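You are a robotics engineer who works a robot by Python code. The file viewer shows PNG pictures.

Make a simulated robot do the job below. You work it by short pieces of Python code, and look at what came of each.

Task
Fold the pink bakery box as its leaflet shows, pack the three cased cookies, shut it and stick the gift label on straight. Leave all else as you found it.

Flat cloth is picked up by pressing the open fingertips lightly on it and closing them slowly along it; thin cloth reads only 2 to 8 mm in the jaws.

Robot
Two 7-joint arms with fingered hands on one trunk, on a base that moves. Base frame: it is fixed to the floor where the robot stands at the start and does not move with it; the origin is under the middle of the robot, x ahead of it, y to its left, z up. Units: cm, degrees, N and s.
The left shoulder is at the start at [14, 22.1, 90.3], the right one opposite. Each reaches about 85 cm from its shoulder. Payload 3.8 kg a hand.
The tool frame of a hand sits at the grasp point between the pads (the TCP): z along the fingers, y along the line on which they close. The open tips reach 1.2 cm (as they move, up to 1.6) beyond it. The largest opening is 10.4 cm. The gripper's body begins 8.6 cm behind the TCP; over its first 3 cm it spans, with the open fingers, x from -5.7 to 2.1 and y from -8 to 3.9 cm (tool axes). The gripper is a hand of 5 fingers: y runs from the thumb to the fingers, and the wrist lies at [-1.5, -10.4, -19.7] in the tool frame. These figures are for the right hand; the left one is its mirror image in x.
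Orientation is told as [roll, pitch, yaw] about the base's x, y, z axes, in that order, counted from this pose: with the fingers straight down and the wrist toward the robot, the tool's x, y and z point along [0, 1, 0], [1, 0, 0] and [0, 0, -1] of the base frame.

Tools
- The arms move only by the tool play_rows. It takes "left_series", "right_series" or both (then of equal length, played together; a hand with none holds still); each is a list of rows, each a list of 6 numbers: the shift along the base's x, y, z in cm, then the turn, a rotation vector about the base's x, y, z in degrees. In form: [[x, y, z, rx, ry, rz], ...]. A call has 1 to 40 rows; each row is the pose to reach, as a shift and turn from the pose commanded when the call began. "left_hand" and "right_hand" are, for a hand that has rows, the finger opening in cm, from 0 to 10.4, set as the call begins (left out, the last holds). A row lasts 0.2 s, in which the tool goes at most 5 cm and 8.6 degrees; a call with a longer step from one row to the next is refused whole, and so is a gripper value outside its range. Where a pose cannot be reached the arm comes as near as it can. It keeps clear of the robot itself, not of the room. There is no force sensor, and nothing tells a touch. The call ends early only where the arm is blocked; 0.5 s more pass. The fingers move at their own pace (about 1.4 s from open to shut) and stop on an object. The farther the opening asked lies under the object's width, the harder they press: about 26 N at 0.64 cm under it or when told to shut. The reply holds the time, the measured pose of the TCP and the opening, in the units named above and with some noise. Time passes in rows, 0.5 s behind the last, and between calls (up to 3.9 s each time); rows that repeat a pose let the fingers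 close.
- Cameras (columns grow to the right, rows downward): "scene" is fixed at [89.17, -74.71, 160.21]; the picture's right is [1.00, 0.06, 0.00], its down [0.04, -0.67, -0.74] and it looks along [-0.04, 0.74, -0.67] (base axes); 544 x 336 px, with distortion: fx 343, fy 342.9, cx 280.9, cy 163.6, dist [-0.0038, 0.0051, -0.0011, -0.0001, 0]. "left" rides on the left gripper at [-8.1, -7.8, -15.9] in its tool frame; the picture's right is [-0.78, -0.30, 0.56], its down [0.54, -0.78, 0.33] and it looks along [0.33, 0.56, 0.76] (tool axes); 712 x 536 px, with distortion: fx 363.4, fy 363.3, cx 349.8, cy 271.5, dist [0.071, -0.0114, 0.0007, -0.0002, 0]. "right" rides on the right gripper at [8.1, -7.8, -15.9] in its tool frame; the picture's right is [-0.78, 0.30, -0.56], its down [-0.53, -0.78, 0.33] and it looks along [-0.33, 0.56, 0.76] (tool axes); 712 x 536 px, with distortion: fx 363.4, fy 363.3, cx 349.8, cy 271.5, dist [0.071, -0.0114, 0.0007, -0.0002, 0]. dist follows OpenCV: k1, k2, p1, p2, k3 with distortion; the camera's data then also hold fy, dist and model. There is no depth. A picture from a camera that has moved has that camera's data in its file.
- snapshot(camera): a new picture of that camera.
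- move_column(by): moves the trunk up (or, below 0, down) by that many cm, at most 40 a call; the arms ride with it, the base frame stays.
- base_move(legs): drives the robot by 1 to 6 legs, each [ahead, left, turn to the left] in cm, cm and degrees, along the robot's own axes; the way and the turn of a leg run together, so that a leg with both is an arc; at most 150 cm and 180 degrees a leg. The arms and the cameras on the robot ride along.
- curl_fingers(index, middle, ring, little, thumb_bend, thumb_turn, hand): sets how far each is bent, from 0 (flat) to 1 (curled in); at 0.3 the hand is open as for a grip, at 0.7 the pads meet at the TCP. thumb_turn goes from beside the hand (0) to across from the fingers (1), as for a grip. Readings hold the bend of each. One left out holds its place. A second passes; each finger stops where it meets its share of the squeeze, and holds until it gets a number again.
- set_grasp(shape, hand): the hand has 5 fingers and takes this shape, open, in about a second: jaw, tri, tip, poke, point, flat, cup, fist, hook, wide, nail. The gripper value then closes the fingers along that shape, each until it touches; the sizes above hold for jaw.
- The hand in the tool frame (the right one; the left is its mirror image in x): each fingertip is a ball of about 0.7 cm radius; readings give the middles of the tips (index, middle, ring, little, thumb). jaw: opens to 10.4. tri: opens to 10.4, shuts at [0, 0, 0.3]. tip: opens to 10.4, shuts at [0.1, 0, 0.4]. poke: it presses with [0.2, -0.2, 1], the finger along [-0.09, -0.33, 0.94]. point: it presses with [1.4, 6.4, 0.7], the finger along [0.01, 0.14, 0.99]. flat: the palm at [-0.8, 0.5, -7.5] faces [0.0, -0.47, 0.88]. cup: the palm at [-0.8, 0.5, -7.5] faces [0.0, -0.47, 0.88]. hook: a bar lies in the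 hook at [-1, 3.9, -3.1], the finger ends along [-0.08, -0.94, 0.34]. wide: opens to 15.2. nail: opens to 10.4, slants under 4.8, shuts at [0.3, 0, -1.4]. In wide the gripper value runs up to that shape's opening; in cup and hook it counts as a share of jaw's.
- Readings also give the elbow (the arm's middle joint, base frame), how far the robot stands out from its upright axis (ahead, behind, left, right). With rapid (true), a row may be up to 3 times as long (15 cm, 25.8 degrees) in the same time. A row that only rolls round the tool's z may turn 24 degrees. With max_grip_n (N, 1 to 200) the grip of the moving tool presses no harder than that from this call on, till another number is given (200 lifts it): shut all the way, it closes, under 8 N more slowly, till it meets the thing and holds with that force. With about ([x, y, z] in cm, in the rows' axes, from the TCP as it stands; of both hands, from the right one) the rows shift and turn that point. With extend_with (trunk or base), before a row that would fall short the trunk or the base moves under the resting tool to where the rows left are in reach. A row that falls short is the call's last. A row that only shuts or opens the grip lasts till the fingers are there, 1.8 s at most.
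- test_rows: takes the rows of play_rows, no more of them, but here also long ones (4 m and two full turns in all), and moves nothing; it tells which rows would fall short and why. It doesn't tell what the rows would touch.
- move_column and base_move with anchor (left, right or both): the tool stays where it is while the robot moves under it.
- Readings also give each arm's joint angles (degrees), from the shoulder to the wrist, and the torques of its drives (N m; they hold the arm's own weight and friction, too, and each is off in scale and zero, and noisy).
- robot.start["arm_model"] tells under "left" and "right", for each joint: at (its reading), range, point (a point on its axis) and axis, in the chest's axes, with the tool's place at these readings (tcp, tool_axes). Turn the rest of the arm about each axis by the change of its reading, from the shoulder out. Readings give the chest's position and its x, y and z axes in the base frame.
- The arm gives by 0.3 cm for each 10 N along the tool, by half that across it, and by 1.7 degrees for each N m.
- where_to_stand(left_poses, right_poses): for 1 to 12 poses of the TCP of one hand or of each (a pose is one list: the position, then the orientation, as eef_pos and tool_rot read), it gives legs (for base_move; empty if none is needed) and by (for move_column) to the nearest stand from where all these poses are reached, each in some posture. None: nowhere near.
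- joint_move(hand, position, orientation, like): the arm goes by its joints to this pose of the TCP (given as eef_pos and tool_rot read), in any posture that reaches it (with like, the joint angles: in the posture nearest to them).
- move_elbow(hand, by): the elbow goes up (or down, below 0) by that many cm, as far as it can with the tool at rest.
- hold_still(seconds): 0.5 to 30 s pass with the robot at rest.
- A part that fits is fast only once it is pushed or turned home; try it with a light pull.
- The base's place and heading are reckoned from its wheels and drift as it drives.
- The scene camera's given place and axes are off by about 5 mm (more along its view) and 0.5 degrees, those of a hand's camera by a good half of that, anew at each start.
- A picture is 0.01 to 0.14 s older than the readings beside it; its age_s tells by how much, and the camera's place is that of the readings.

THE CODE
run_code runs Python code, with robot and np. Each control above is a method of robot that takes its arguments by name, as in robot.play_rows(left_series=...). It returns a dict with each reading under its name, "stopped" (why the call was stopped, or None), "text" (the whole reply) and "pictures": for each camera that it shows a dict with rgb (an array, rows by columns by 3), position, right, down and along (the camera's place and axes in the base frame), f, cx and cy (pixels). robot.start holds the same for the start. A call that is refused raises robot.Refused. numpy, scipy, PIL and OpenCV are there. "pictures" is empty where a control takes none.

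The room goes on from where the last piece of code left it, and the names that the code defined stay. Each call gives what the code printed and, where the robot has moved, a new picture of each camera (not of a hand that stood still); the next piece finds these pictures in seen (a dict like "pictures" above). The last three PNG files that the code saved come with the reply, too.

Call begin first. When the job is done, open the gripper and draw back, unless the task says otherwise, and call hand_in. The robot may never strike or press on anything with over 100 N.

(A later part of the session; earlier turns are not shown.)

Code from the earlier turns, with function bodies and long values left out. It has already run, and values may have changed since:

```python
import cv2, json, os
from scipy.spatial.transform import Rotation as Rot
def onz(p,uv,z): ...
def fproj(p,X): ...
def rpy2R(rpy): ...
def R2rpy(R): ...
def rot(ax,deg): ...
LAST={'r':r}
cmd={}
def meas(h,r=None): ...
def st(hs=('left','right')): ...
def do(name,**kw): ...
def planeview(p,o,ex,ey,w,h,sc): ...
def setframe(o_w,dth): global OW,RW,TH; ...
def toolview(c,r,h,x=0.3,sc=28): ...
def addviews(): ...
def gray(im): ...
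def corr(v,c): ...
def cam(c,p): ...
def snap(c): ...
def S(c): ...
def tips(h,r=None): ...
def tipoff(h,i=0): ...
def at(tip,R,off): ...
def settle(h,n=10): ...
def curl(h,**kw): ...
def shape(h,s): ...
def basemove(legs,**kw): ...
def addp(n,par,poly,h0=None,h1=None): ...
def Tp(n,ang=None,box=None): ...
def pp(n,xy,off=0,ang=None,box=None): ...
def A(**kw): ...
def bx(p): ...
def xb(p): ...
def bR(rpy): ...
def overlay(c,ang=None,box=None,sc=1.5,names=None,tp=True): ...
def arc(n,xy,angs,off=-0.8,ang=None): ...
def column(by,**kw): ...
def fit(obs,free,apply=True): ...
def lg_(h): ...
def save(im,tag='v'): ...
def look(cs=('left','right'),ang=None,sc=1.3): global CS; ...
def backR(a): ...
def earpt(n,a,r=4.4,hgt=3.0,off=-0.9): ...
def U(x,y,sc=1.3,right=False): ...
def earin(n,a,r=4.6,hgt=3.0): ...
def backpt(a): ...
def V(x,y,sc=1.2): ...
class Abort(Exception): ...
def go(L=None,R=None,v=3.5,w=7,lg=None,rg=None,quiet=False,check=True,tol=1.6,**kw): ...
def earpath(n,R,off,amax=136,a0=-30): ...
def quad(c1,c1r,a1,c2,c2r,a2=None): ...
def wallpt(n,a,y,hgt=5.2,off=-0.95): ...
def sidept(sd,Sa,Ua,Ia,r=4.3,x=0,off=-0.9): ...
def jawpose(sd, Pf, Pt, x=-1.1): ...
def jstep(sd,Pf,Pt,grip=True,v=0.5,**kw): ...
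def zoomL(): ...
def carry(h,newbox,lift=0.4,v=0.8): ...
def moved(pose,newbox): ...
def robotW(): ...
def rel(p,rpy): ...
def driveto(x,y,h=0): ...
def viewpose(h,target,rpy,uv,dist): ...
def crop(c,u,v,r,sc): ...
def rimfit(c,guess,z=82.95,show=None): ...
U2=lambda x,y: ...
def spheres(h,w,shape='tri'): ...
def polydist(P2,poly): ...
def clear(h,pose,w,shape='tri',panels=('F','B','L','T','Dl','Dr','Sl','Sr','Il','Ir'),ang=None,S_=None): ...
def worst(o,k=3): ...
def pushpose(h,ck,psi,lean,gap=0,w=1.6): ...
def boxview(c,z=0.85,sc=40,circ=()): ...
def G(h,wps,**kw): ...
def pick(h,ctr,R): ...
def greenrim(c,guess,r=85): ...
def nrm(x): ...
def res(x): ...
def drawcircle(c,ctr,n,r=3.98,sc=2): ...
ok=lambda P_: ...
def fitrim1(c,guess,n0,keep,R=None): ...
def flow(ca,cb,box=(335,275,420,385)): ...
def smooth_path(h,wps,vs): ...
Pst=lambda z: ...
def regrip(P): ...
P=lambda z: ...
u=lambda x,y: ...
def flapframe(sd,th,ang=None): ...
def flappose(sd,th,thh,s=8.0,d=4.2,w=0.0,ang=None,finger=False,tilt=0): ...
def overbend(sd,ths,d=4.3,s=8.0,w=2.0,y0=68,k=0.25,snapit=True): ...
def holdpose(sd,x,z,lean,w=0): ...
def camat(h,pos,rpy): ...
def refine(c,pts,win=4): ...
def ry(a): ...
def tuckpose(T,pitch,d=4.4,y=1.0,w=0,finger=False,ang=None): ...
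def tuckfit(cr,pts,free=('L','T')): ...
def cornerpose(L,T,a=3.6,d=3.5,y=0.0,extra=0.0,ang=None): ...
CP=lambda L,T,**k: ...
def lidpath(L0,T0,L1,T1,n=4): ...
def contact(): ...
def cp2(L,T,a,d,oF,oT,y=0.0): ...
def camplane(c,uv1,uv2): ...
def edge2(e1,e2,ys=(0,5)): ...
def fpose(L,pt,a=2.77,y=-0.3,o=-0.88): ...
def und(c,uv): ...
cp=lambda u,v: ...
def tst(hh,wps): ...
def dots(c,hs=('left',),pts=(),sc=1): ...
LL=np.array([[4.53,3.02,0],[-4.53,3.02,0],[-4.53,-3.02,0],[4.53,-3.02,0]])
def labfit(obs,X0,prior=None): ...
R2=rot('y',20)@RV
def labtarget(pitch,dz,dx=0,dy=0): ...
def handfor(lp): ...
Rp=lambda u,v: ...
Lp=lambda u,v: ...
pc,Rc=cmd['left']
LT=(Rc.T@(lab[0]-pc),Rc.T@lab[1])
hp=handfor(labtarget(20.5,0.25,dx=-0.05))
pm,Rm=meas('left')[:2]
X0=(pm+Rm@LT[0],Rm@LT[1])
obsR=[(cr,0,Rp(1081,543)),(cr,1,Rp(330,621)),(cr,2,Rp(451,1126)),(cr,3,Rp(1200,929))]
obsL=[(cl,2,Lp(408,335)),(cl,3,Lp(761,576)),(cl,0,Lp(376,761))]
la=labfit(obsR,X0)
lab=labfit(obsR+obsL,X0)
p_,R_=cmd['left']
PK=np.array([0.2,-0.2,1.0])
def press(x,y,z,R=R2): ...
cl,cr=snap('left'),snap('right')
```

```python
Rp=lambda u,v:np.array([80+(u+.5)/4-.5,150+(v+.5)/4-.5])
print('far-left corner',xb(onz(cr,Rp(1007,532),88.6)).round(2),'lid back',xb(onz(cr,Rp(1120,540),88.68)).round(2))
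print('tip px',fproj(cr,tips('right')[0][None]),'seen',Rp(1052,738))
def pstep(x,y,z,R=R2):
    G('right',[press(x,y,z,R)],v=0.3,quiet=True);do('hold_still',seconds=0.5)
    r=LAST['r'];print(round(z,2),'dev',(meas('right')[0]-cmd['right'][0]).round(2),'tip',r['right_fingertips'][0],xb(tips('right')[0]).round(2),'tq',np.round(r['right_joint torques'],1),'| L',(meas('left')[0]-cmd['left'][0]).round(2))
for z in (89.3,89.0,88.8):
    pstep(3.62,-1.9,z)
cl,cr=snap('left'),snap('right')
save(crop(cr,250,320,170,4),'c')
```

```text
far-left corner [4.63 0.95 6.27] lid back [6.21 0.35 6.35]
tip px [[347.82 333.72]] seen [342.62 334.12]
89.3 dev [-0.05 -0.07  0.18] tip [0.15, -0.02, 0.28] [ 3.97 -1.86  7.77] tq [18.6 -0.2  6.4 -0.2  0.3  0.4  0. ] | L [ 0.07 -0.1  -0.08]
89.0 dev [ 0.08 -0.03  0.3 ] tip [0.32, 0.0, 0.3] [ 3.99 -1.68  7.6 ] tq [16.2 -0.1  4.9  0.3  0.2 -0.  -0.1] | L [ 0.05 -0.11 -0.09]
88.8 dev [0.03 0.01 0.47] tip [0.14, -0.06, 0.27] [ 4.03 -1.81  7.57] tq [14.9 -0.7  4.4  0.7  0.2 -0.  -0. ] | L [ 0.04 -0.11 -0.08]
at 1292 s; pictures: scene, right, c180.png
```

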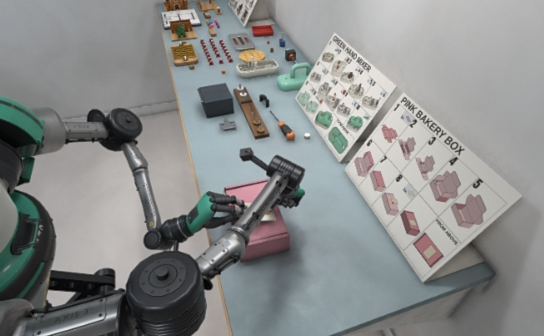

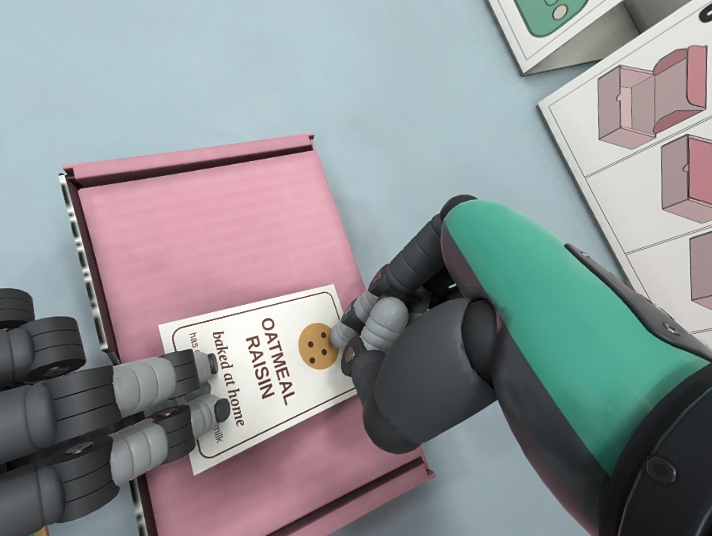

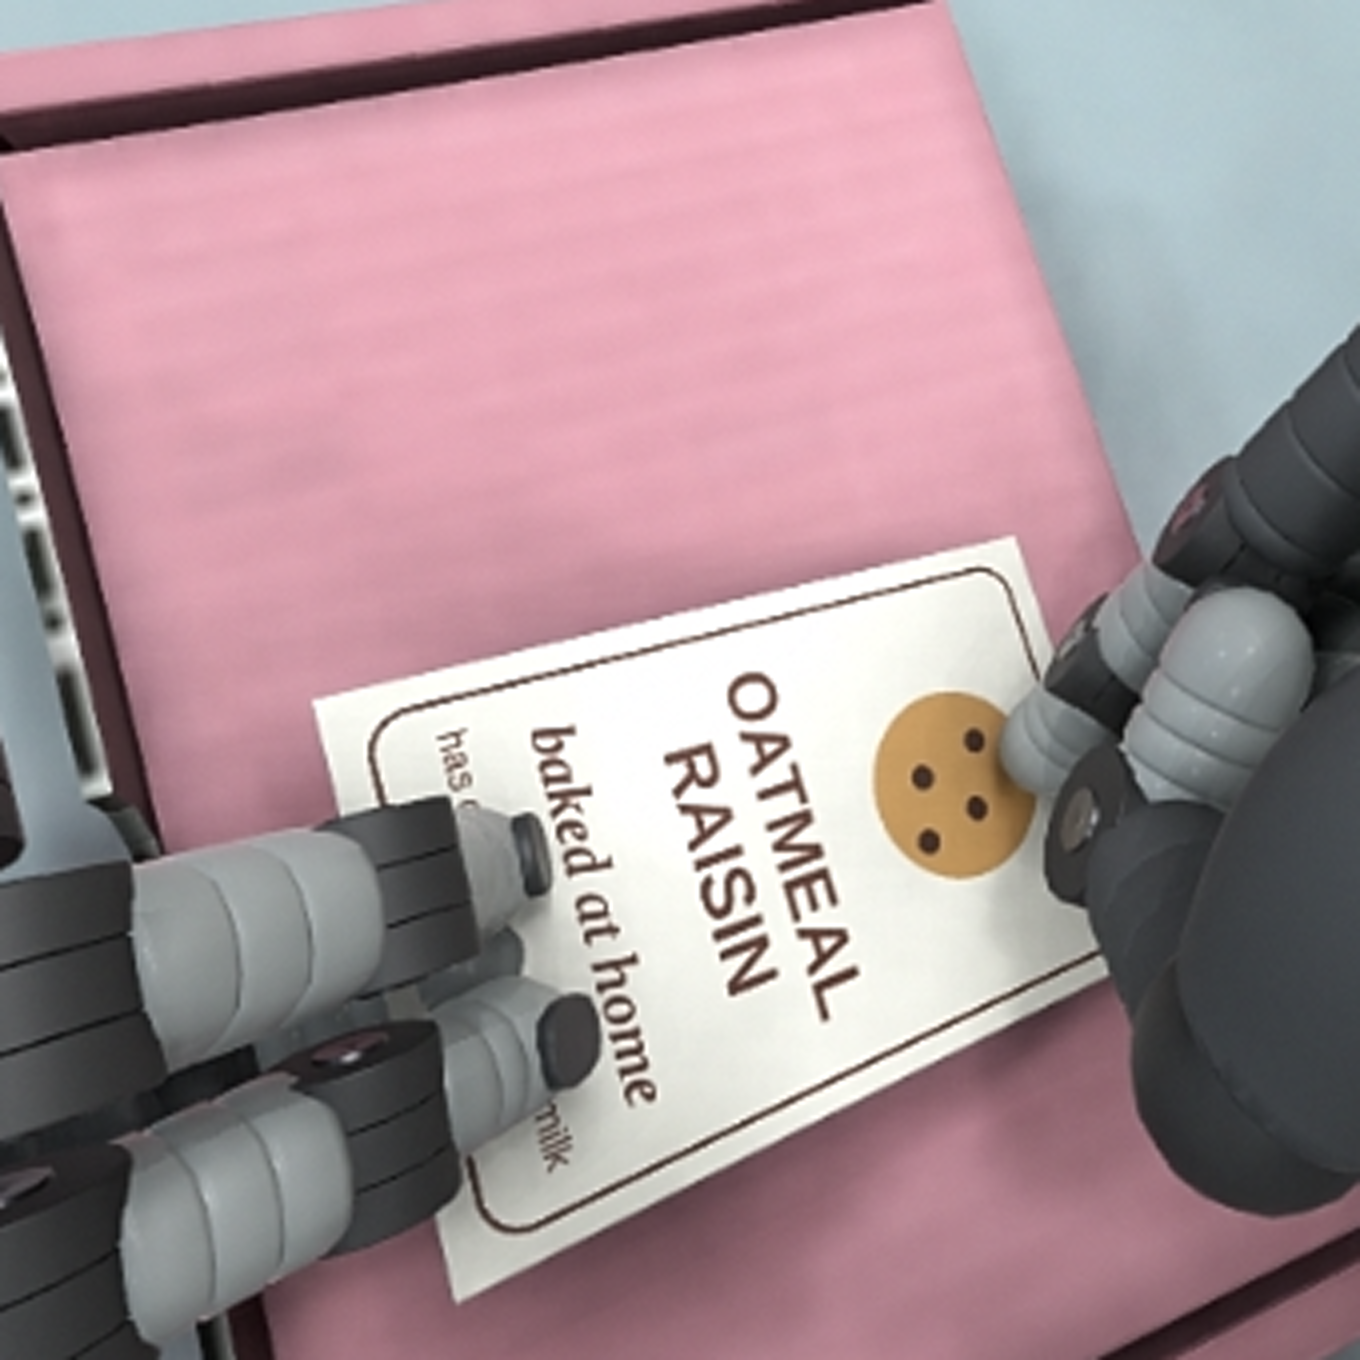

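```python
print(LAST['r']['left_bend'])
b=LAST['r']['left_bend']
do('curl_fingers',index=b[0]-0.14,middle=b[1]-0.14,hand='left')
print(LAST['r']['left_bend']);print(np.round([xb(t) for t in tips('left')],2));st()
cl,cr=snap('left'),snap('right')
save(np.hstack([crop(cr,250,350,130,3.5),crop(cl,400,350,130,3.5)]),'c')
```

```text
[0.71, 0.71, 1.0, 1.0, 0.7, 1.0]
[0.67, 0.66, 1.0, 1.0, 0.71, 1.0]
[[ -2.65  -2.93  10.36]
 [ -2.63  -1.28  10.36]
 [ -9.69   0.4   10.52]
 [-10.28   1.55  10.36]
 [ -3.22  -1.95   8.43]]
left p [-6.27  6.33 91.64] rpy [ -7.7 -75.1   4.6] w 0.65 | dev [ 0.02 -0.12 -0.07] [-0.2  0.  -0.2] q [  64   37 -109  109  -64  -94  117]
right p [ 1.25  5.96 90.12] rpy [14.  14.6 43.9] w 0.01 | dev [0.03 0.01 0.48] [0.3 0.1 0. ] q [ 95   8 -96  53 104 -60   4]
t 1292.8 stopped None
at 1293 s; pictures: scene, left, c181.png
```

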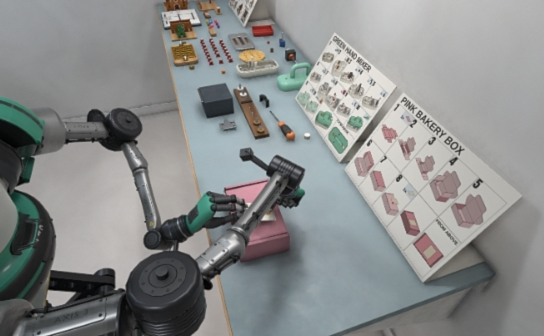

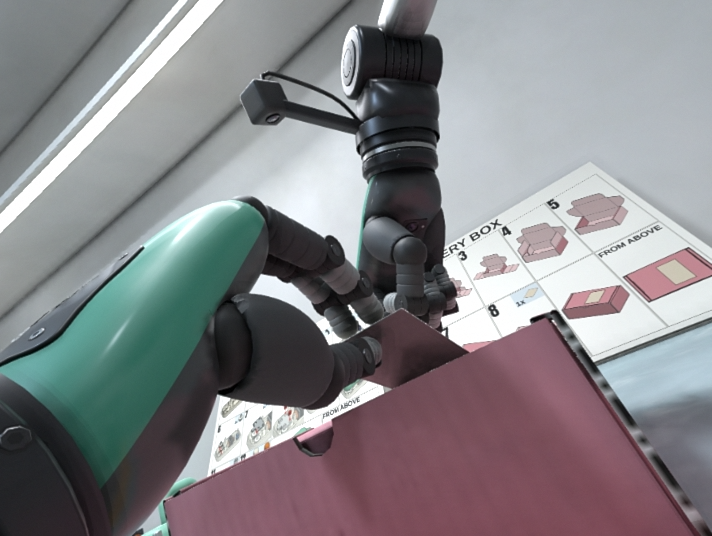

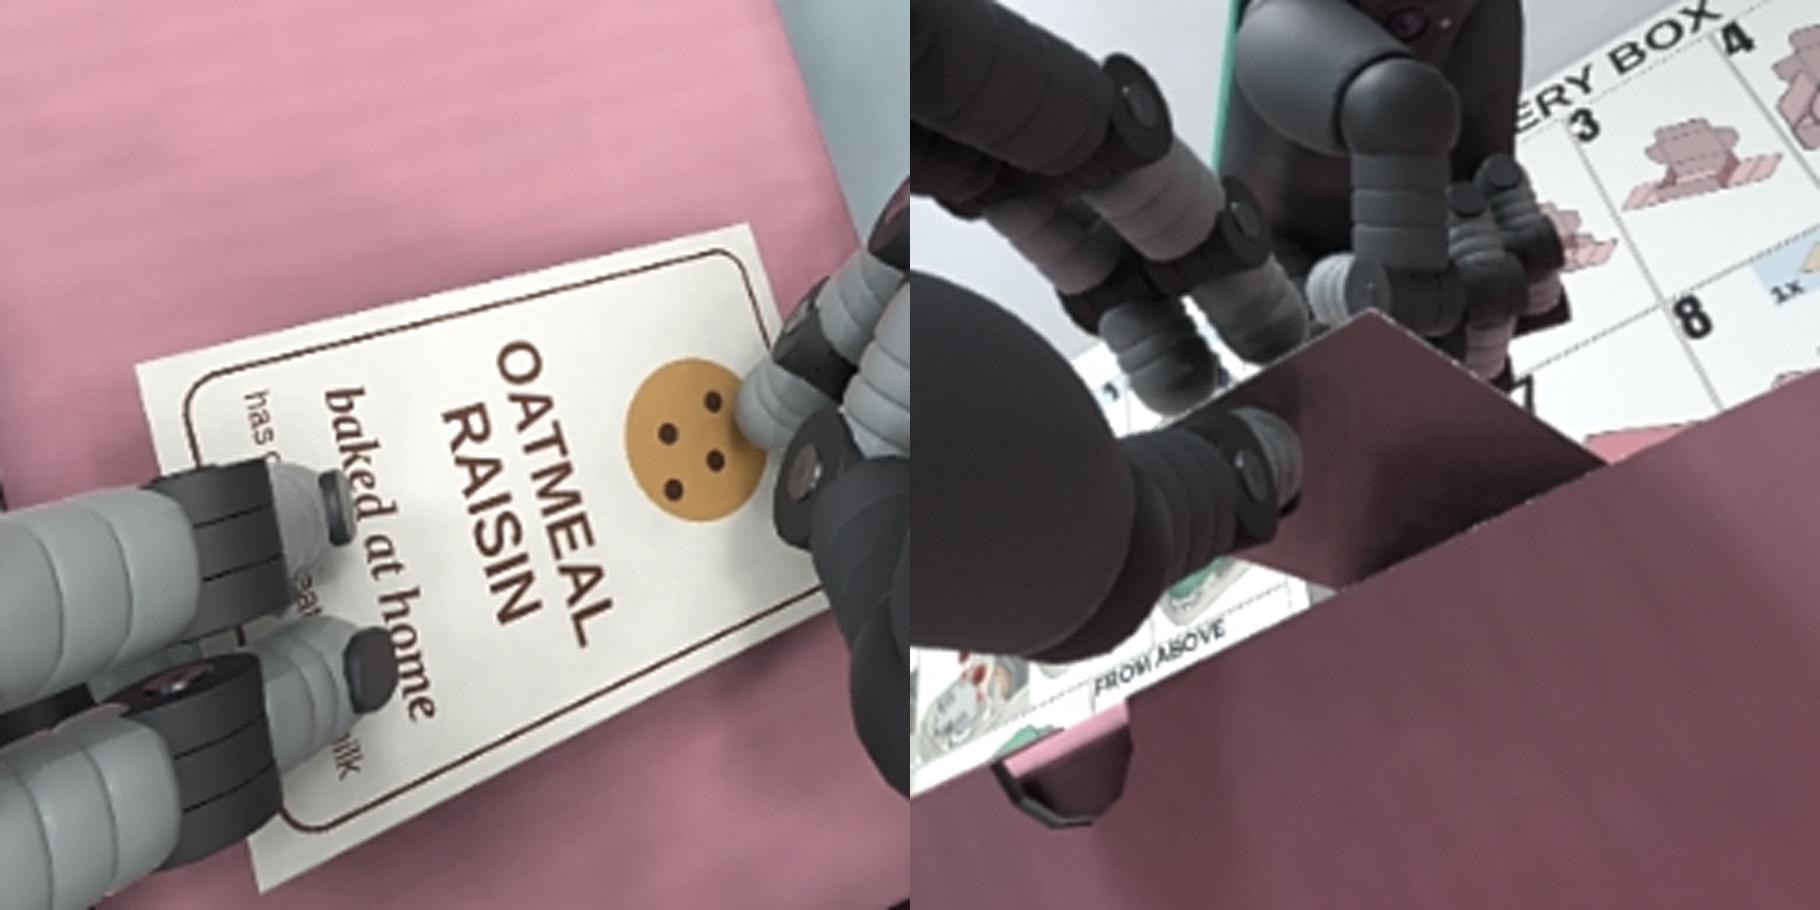

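```python
do('curl_fingers',index=0.5,middle=0.5,hand='left')
toff=tipoff('left',4);print(toff,np.round([xb(t) for t in tips('left')],2))
Rl=cmd['left'][1]
def thpose(x,z,dp,y=-1.95):
    R=Rot.from_rotvec(np.radians(dp)*(bx([0,1,0])-bx([0,0,0]))).as_matrix()@Rl
    return (bx([x,y,z])-R@toff+[0,0,0.07],R)
wp=[thpose(-3.35,8.2,8),thpose(-3.6,7.7,16)]
for q in wp: print(worst(clear('left',q,0.3,'tri',panels=('F','L','Sl','Sr'))))
go(L=wp,R=[cmd['right'],press(3.62,-1.9,88.72)],v=0.3,w=2.5)
print(np.round([xb(t) for t in tips('left')],2))
cl,cr=snap('left'),snap('right')
save(np.hstack([crop(cr,250,350,130,3.5),crop(cl,400,350,130,3.5)]),'c')
```

```text
[ 0.08 -0.86  0.32] [[ -2.36  -2.59  11.36]
 [ -2.46  -0.83  11.21]
 [ -9.7    0.39  10.55]
 [-10.29   1.55  10.38]
 [ -3.19  -1.94   8.41]]
[('F', (0.3, 53)), ('L', (0.5, 51)), ('table', (3.2, 0))]
[('F', (0.1, 51)), ('L', (0.4, 50)), ('table', (5.8, 0))]
left p [-6.5   6.21 90.96] rpy [ -2.5 -59.5  -0.1] w 2.6 | dev [-0.06 -0.12 -0.04] [ 0.1 -0.3 -0.1] q [  67   42 -106  119  -46  -87  110]
right p [ 1.3   5.92 90.15] rpy [14.  14.4 43.9] w 0.01 | dev [ 0.09 -0.03  0.59] [ 0.4 -0.   0. ] q [ 95   8 -96  53 104 -60   4]
t 1296.3 stopped None
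[[-1.44 -2.57 11.35]
 [-1.49 -0.92 11.21]
 [-9.35  0.23 11.55]
 [-9.96  1.39 11.56]
 [-3.65 -2.07  7.72]]
at 1296 s; pictures: scene, left, c182.png
```

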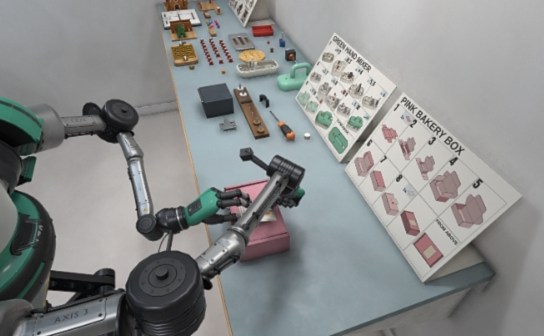

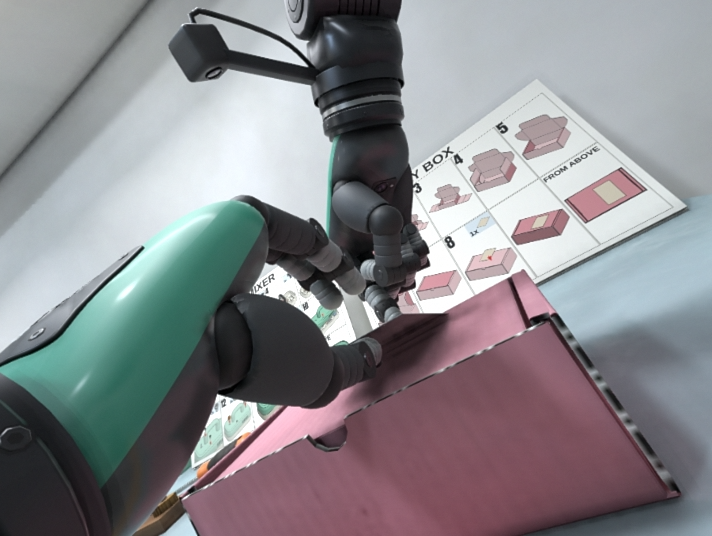

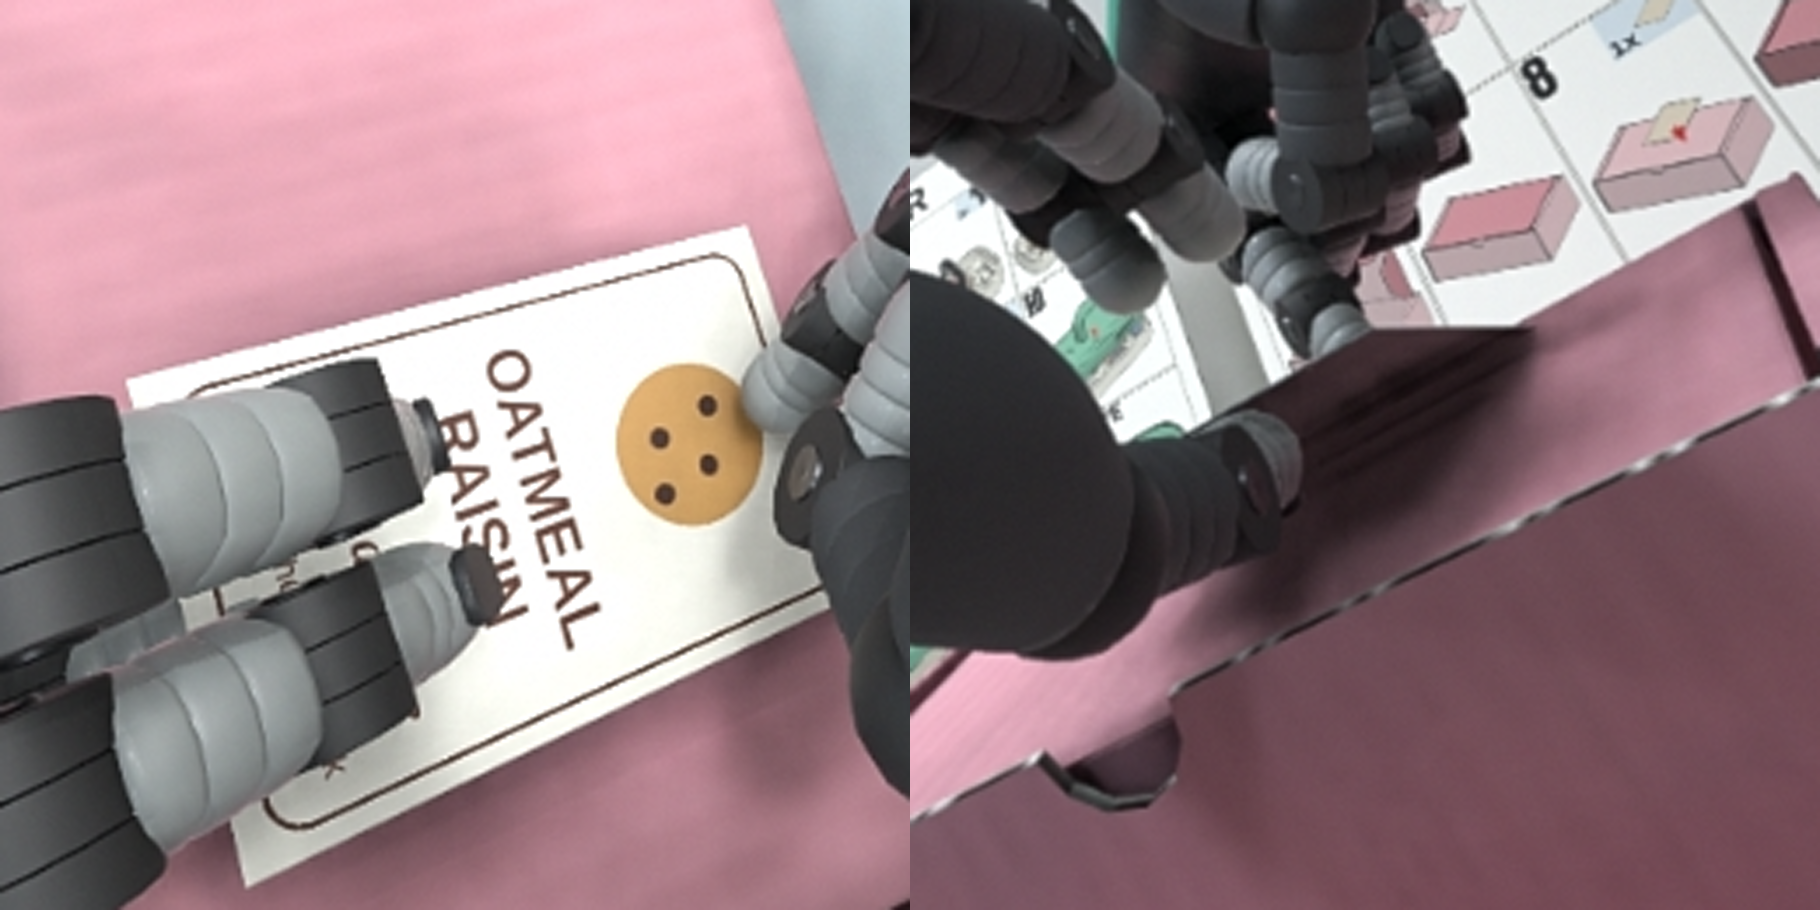

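```python
Rp=lambda u,v:np.array([120+(u+.5)/3.5-.5,220+(v+.5)/3.5-.5])
obsR=[(cr,0,Rp(747,225)),(cr,1,Rp(126,380)),(cr,2,Rp(245,888))]
e=bx([4.6,-2,0]);e[2]=88.62
la=labfit(obsR,(lab[0]-[0,0,0.6],rot('z',-3.8)@rot('y',15)),e)
print(np.round([xb(la[0]+la[1]@q) for q in LL],2).tolist())
im=planeview(cr,bx([8,12,6.3]),bx([0,-1,0])-bx([0,0,0]),bx([-1,0,0])-bx([0,0,0]),24,16,45).copy()
for x in (-6.25,4.55,6.25): cv2.line(im,(0,int((8-x)*45)),(1080,int((8-x)*45)),(0,0,255),1)
for y in (9.25,1,-5,-9.25): cv2.line(im,(int((12-y)*45),0),(int((12-y)*45),720),(0,0,255),1)
save(im,'r')
```

```text
label [-2.81  6.21 89.71] [-1.7 14.  -4. ] res [ 0.1  0.1 -0.1 -0.   0.1 -0.   0. ]
[[4.58, 1.12, 6.2], [-4.21, 1.15, 8.39], [-4.18, -4.89, 8.56], [4.61, -4.91, 6.37]]
at 1296 s; pictures: r183.png
```

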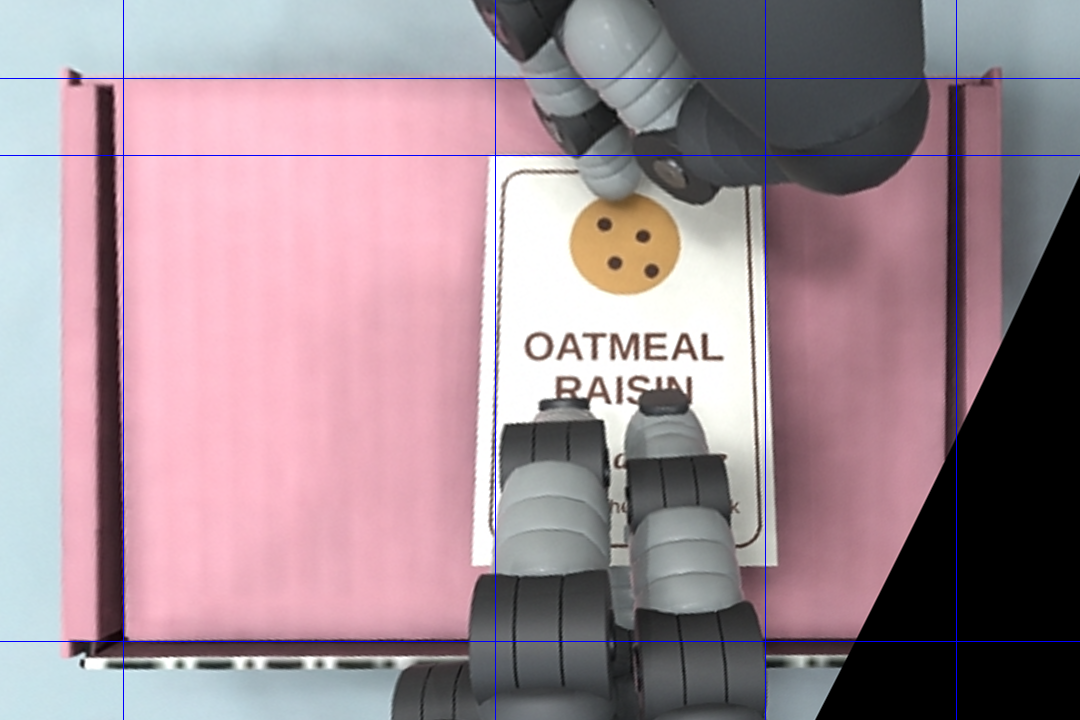

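```python
G('left',[thpose(-4.6,7.55,18),thpose(-5.7,7.6,20)],v=0.15,w=1)
G('left',[thpose(-8,9,20)],v=0.6)
st(('right',))
cl,cr=snap('left'),snap('right')
def lidview(c,z=6.25):
    im=planeview(c,bx([8,12,z]),bx([0,-1,0])-bx([0,0,0]),bx([-1,0,0])-bx([0,0,0]),24,16,45).copy()
    for x in (-6.25,-4.5,4.55,6.25): cv2.line(im,(0,int((8-x)*45)),(1080,int((8-x)*45)),(0,0,255),1)
    for y in (9.25,1,-5,-9.25): cv2.line(im,(int((12-y)*45),0),(int((12-y)*45),720),(0,0,255),1)
    return im
save(lidview(cr),'r');save(crop(cl,420,340,130,4),'c')
```

```text
left p [-8.48  6.43 90.8 ] rpy [ -2.  -55.5  -0.5] w 2.53 | dev [-0.01 -0.03 -0.09] [ 0.2 -0.3 -0.1] q [  68   44 -106  124  -43  -88  107]
t 1299.8 stopped None
left p [-10.82   6.49  92.23] rpy [ -2.  -55.4  -0.6] w 2.53 | dev [-0.05 -0.13 -0.06] [ 0.2 -0.2 -0.2] q [  67   45 -107  130  -44  -91  104]
t 1301.4 stopped None
right p [ 1.27  5.94 89.75] rpy [13.8 14.6 43.9] w 0.01 | dev [ 0.06 -0.01  0.19] [ 0.2 -0.   0.1] q [ 94   8 -96  53 104 -60   4]
t 1301.4 stopped None
at 1301 s; pictures: scene, right, left, r184.png, c185.png
```

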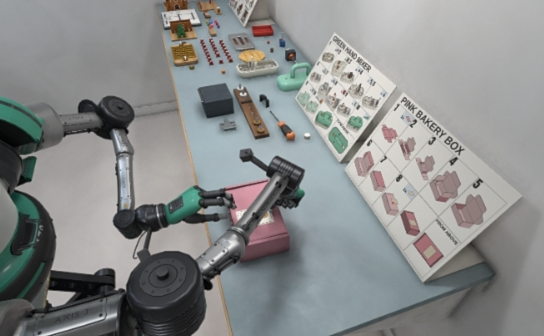

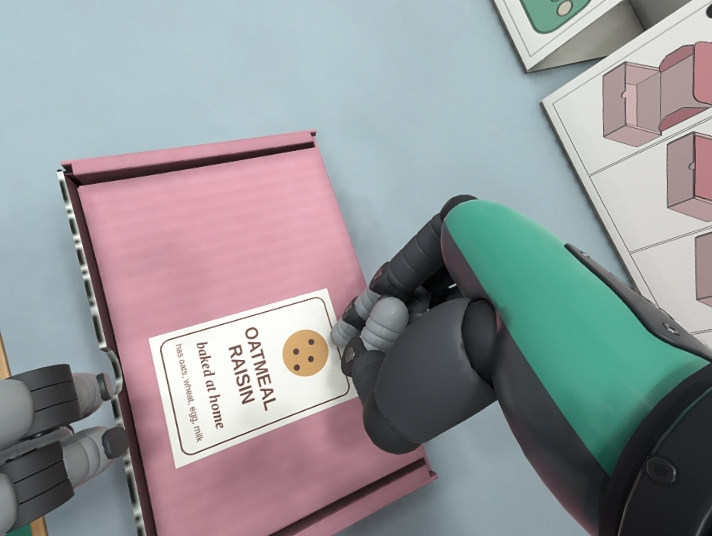

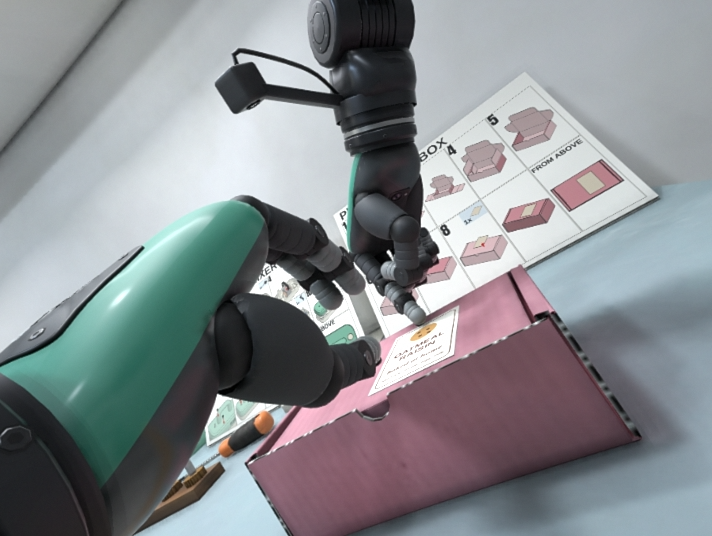

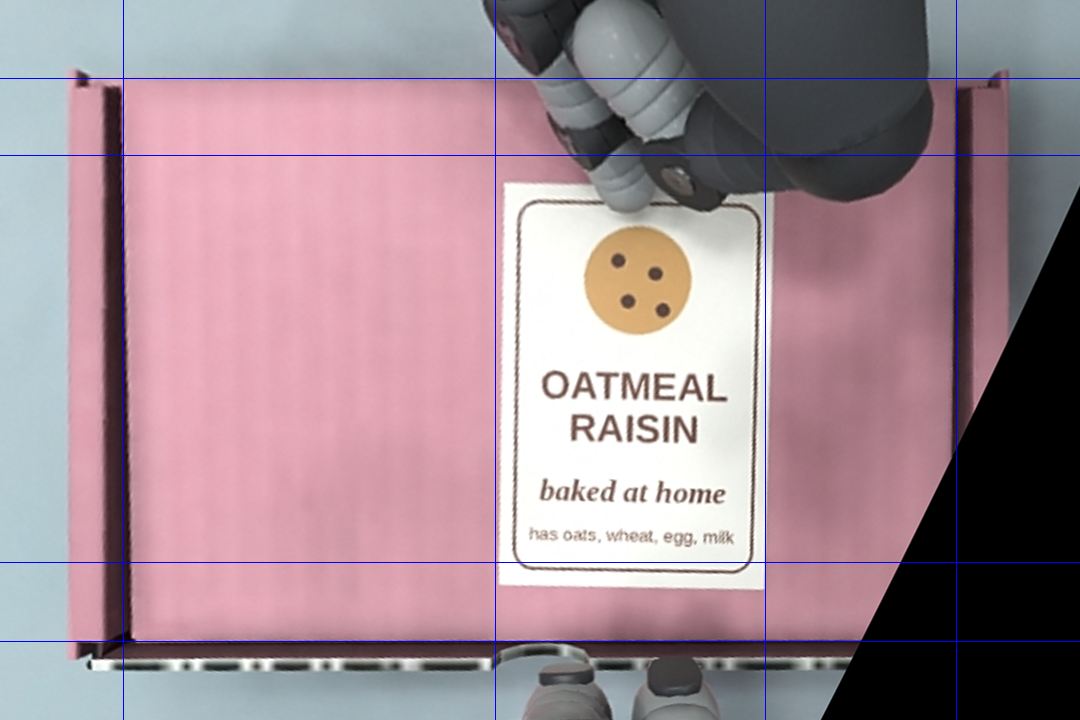

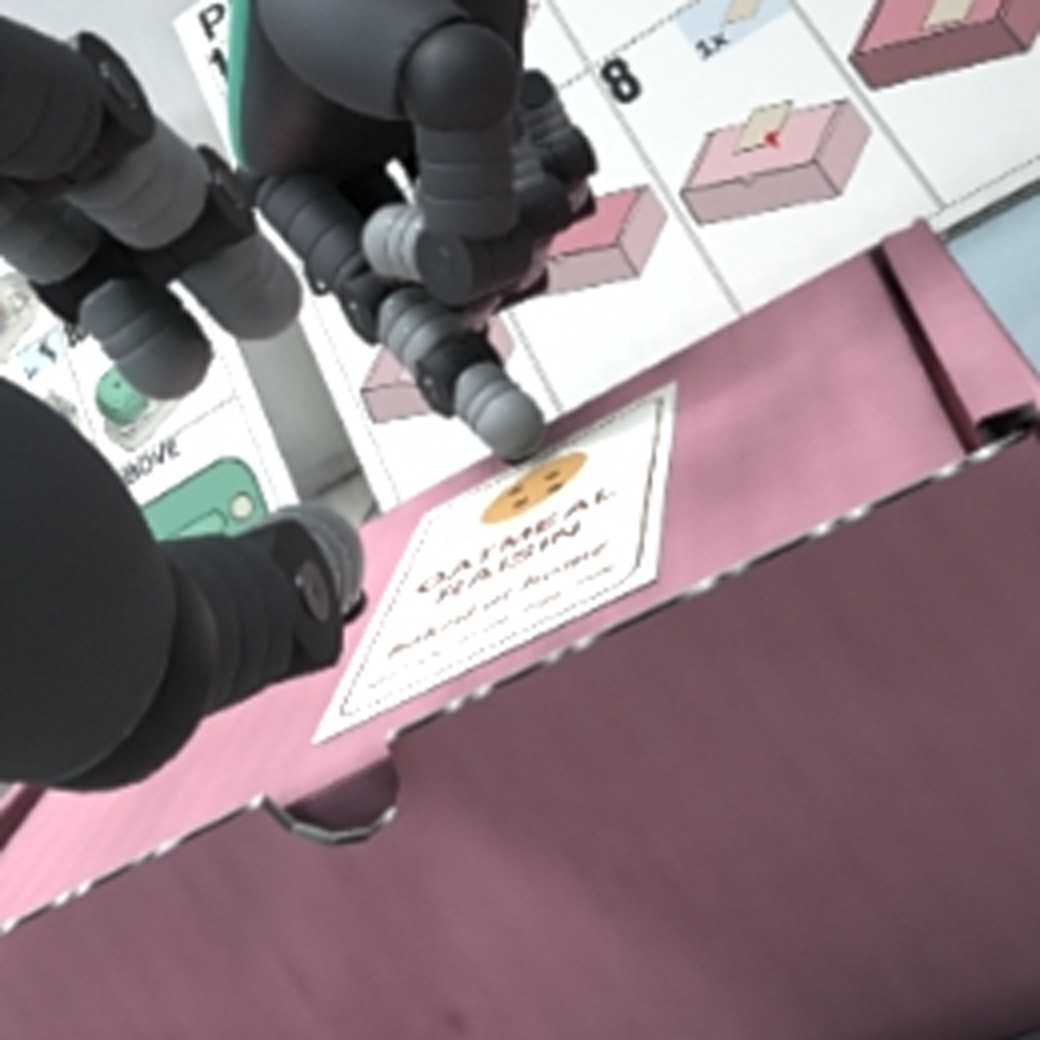

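```python
print(np.round(LAST['r']['right_joint torques'],1))
G('right',[press(4.05,-1.78,88.72)],v=0.1)
do('hold_still',seconds=0.5);st(('right',));print(np.round(LAST['r']['right_joint torques'],1),xb(tips('right')[0]).round(2))
cr2=snap('right');save(lidview(cr2),'r')
```

```text
[17.5 -0.2  5.7 -0.4  0.2  0.5 -0. ]
right p [ 1.66  6.01 89.66] rpy [13.8 14.7 43.9] w 0.01 | dev [ 0.01 -0.03  0.1 ] [0.1 0.1 0.1] q [ 94   7 -96  50 104 -61   2]
t 1302.9 stopped None
right p [ 1.62  6.01 89.73] rpy [13.8 14.7 43.9] w 0.01 | dev [-0.03 -0.03  0.17] [0.1 0.1 0.1] q [ 94   7 -96  50 104 -61   2]
t 1303.4 stopped None
[17.3 -0.1  5.3  0.   0.1  0.6  0. ] [ 4.41 -1.58  7.22]
at 1303 s; pictures: scene, right, r186.png
```

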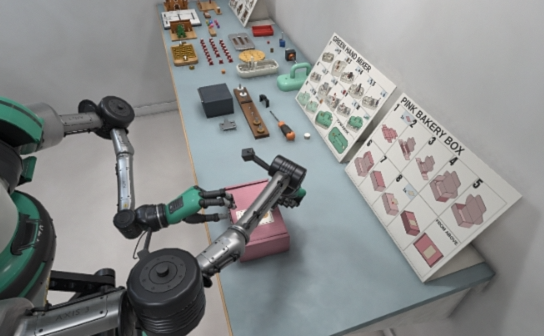

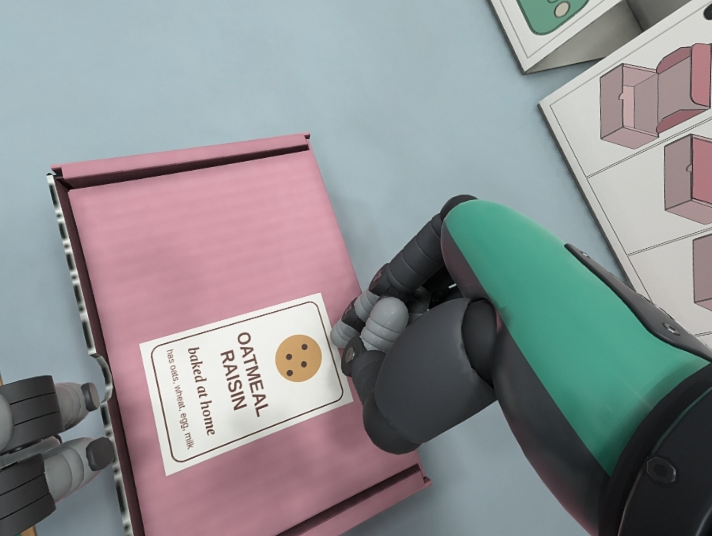

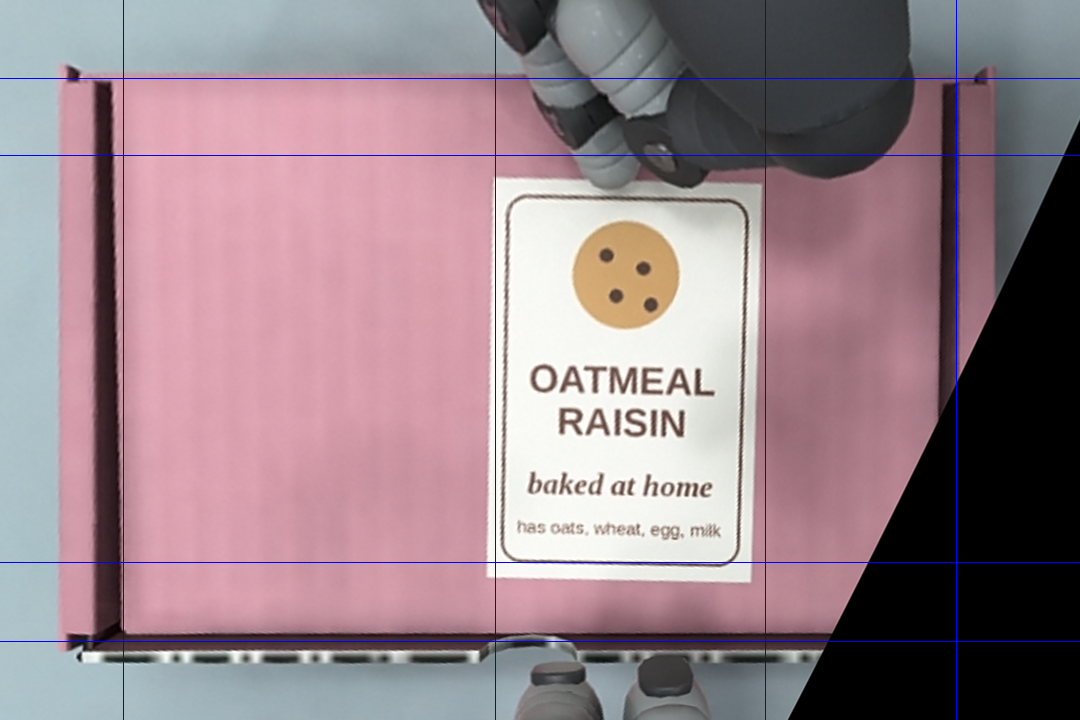

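```python
G('right',[press(4.0,-1.8,92)],v=1)
wl=[(np.array([-10,12,93.]),rpy2R((0,-52,-10))),(np.array([-7,22,93.]),rpy2R((0,-45,-40)))]
G('left',wl,v=2.5,w=6)
R3=rpy2R((0,-32,42))
print((R3@np.array([-0.09,-0.33,0.94])).round(2))
BC=np.array([0.15,-0.02,0.28])
def ball(x,y,z,R=R3):
    e=bx([x,y,0]);e[2]=z
    return (e-R@BC,R)
G('right',[ball(2.2,-2.1,92.5),ball(2.2,-2.1,90.2)],v=1.5,w=6)
do('hold_still',seconds=0.5);st(('right',))
cl,cr=snap('left'),snap('right')
save(lidview(cr),'r')
```

```text
right p [ 1.72  5.92 92.98] rpy [13.7 14.6 43.9] w 0.01 | dev [ 0.13 -0.1   0.14] [ 0.1 -0.1  0.1] q [ 98   7 -97  52 107 -62   3]
t 1304.6 stopped None
left p [-7.04 21.92 93.11] rpy [  0.3 -45.2 -40.2] w 2.53 | dev [-0.04 -0.08  0.11] [ 0.  -0.3  0. ] q [ -6  69  -5 117 -30  13  91]
t 1308.8 stopped None
[ 0.22  0.08 -0.97]
right p [-0.76  5.57 90.47] rpy [ -0.1 -32.1  42.1] w 0.01 | dev [ 0.06 -0.09  0.02] [ 0.  -0.1  0. ] q [ 76  36 -90 103  11 -28  66]
t 1311.3 stopped None
right p [-0.77  5.56 90.47] rpy [ -0.1 -32.1  42.1] w 0.01 | dev [ 0.05 -0.1   0.02] [ 0.  -0.1  0. ] q [ 76  36 -90 103  11 -28  66]
t 1311.8 stopped None
at 1312 s; pictures: scene, right, left, r187.png
```

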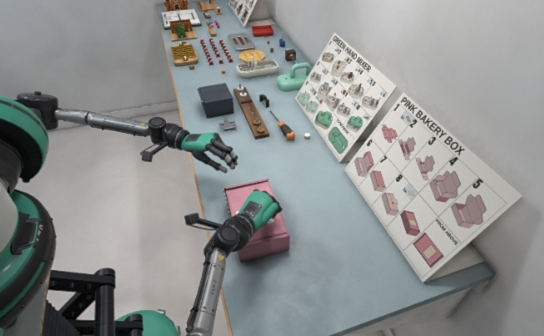

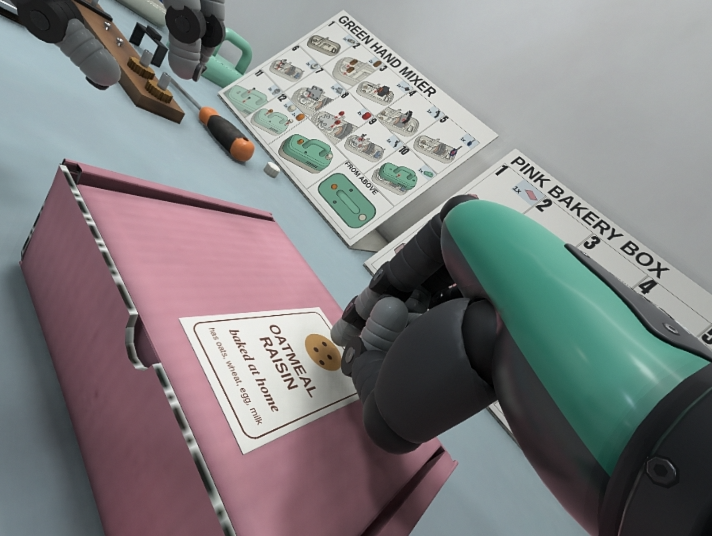

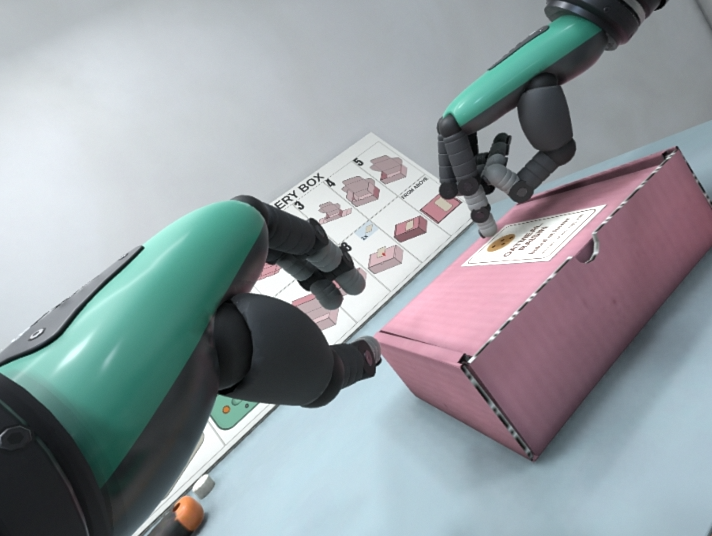

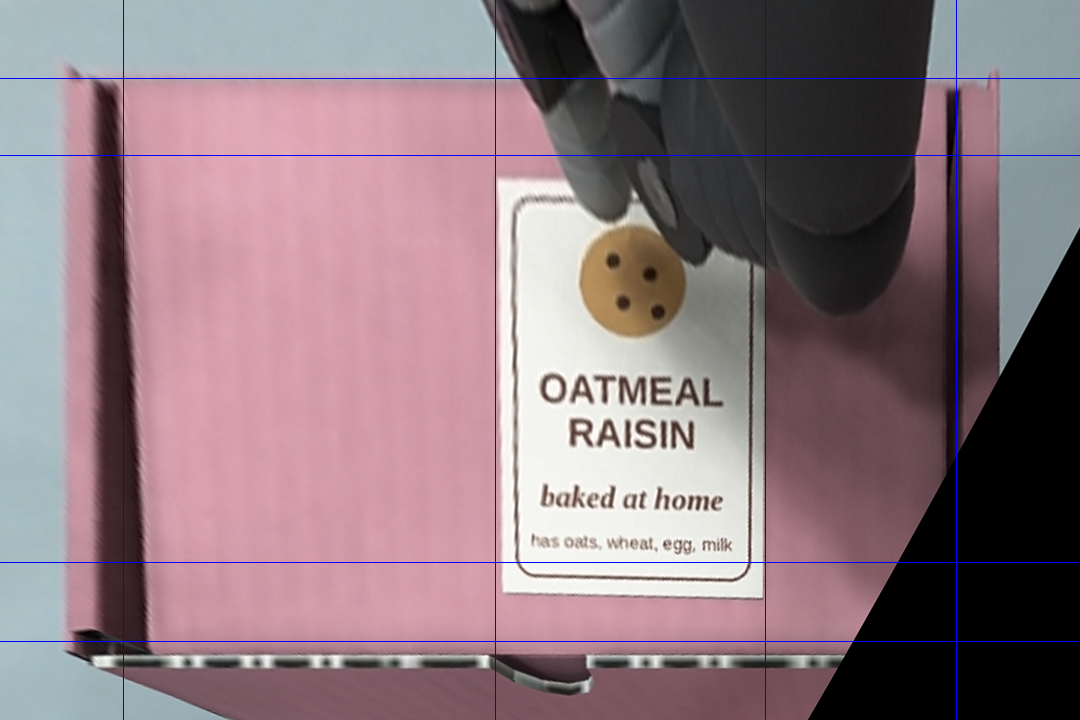

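```python
def bstep(x,y,z,R=R3,v=0.3):
    G('right',[ball(x,y,z,R)],v=v,quiet=True);do('hold_still',seconds=0.5)
    r=LAST['r'];print(round(z,2),'dev',(meas('right')[0]-cmd['right'][0]).round(2),'tip',r['right_fingertips'][0],xb(tips('right')[0]).round(2),'tq',np.round(r['right_joint torques'],1))
for z in (89.7,89.45,89.3,89.15):
    bstep(2.2,-2.1,z)
cl,cr=snap('left'),snap('right')
save(np.hstack([crop(cl,520,230,70,6),crop(cr,300,360,140,3)]),'c')
```

```text
89.7 dev [-0.09  0.04  0.09] tip [0.15, 0.09, 0.26] [ 2.17 -2.    7.54] tq [14.7 -0.1  8.2  2.5 -0.4  0.4  0. ]
89.45 dev [ 0.01 -0.14 -0.12] tip [0.15, 0.09, 0.26] [ 2.28 -2.18  7.08] tq [14.5 -0.2  8.1  2.6 -0.4  0.4  0. ]
89.3 dev [ 0.01 -0.01 -0.06] tip [0.27, -0.15, 0.28] [ 2.05 -2.11  6.84] tq [13.7  0.2  7.3  2.4 -0.3  0.3  0. ]
89.15 dev [-0.07 -0.07  0.06] tip [0.23, 0.06, 0.31] [ 2.14 -2.06  6.9 ] tq [13.8  0.2  7.4  2.2 -0.4  0.3 -0. ]
at 1316 s; pictures: scene, right, c188.png
```

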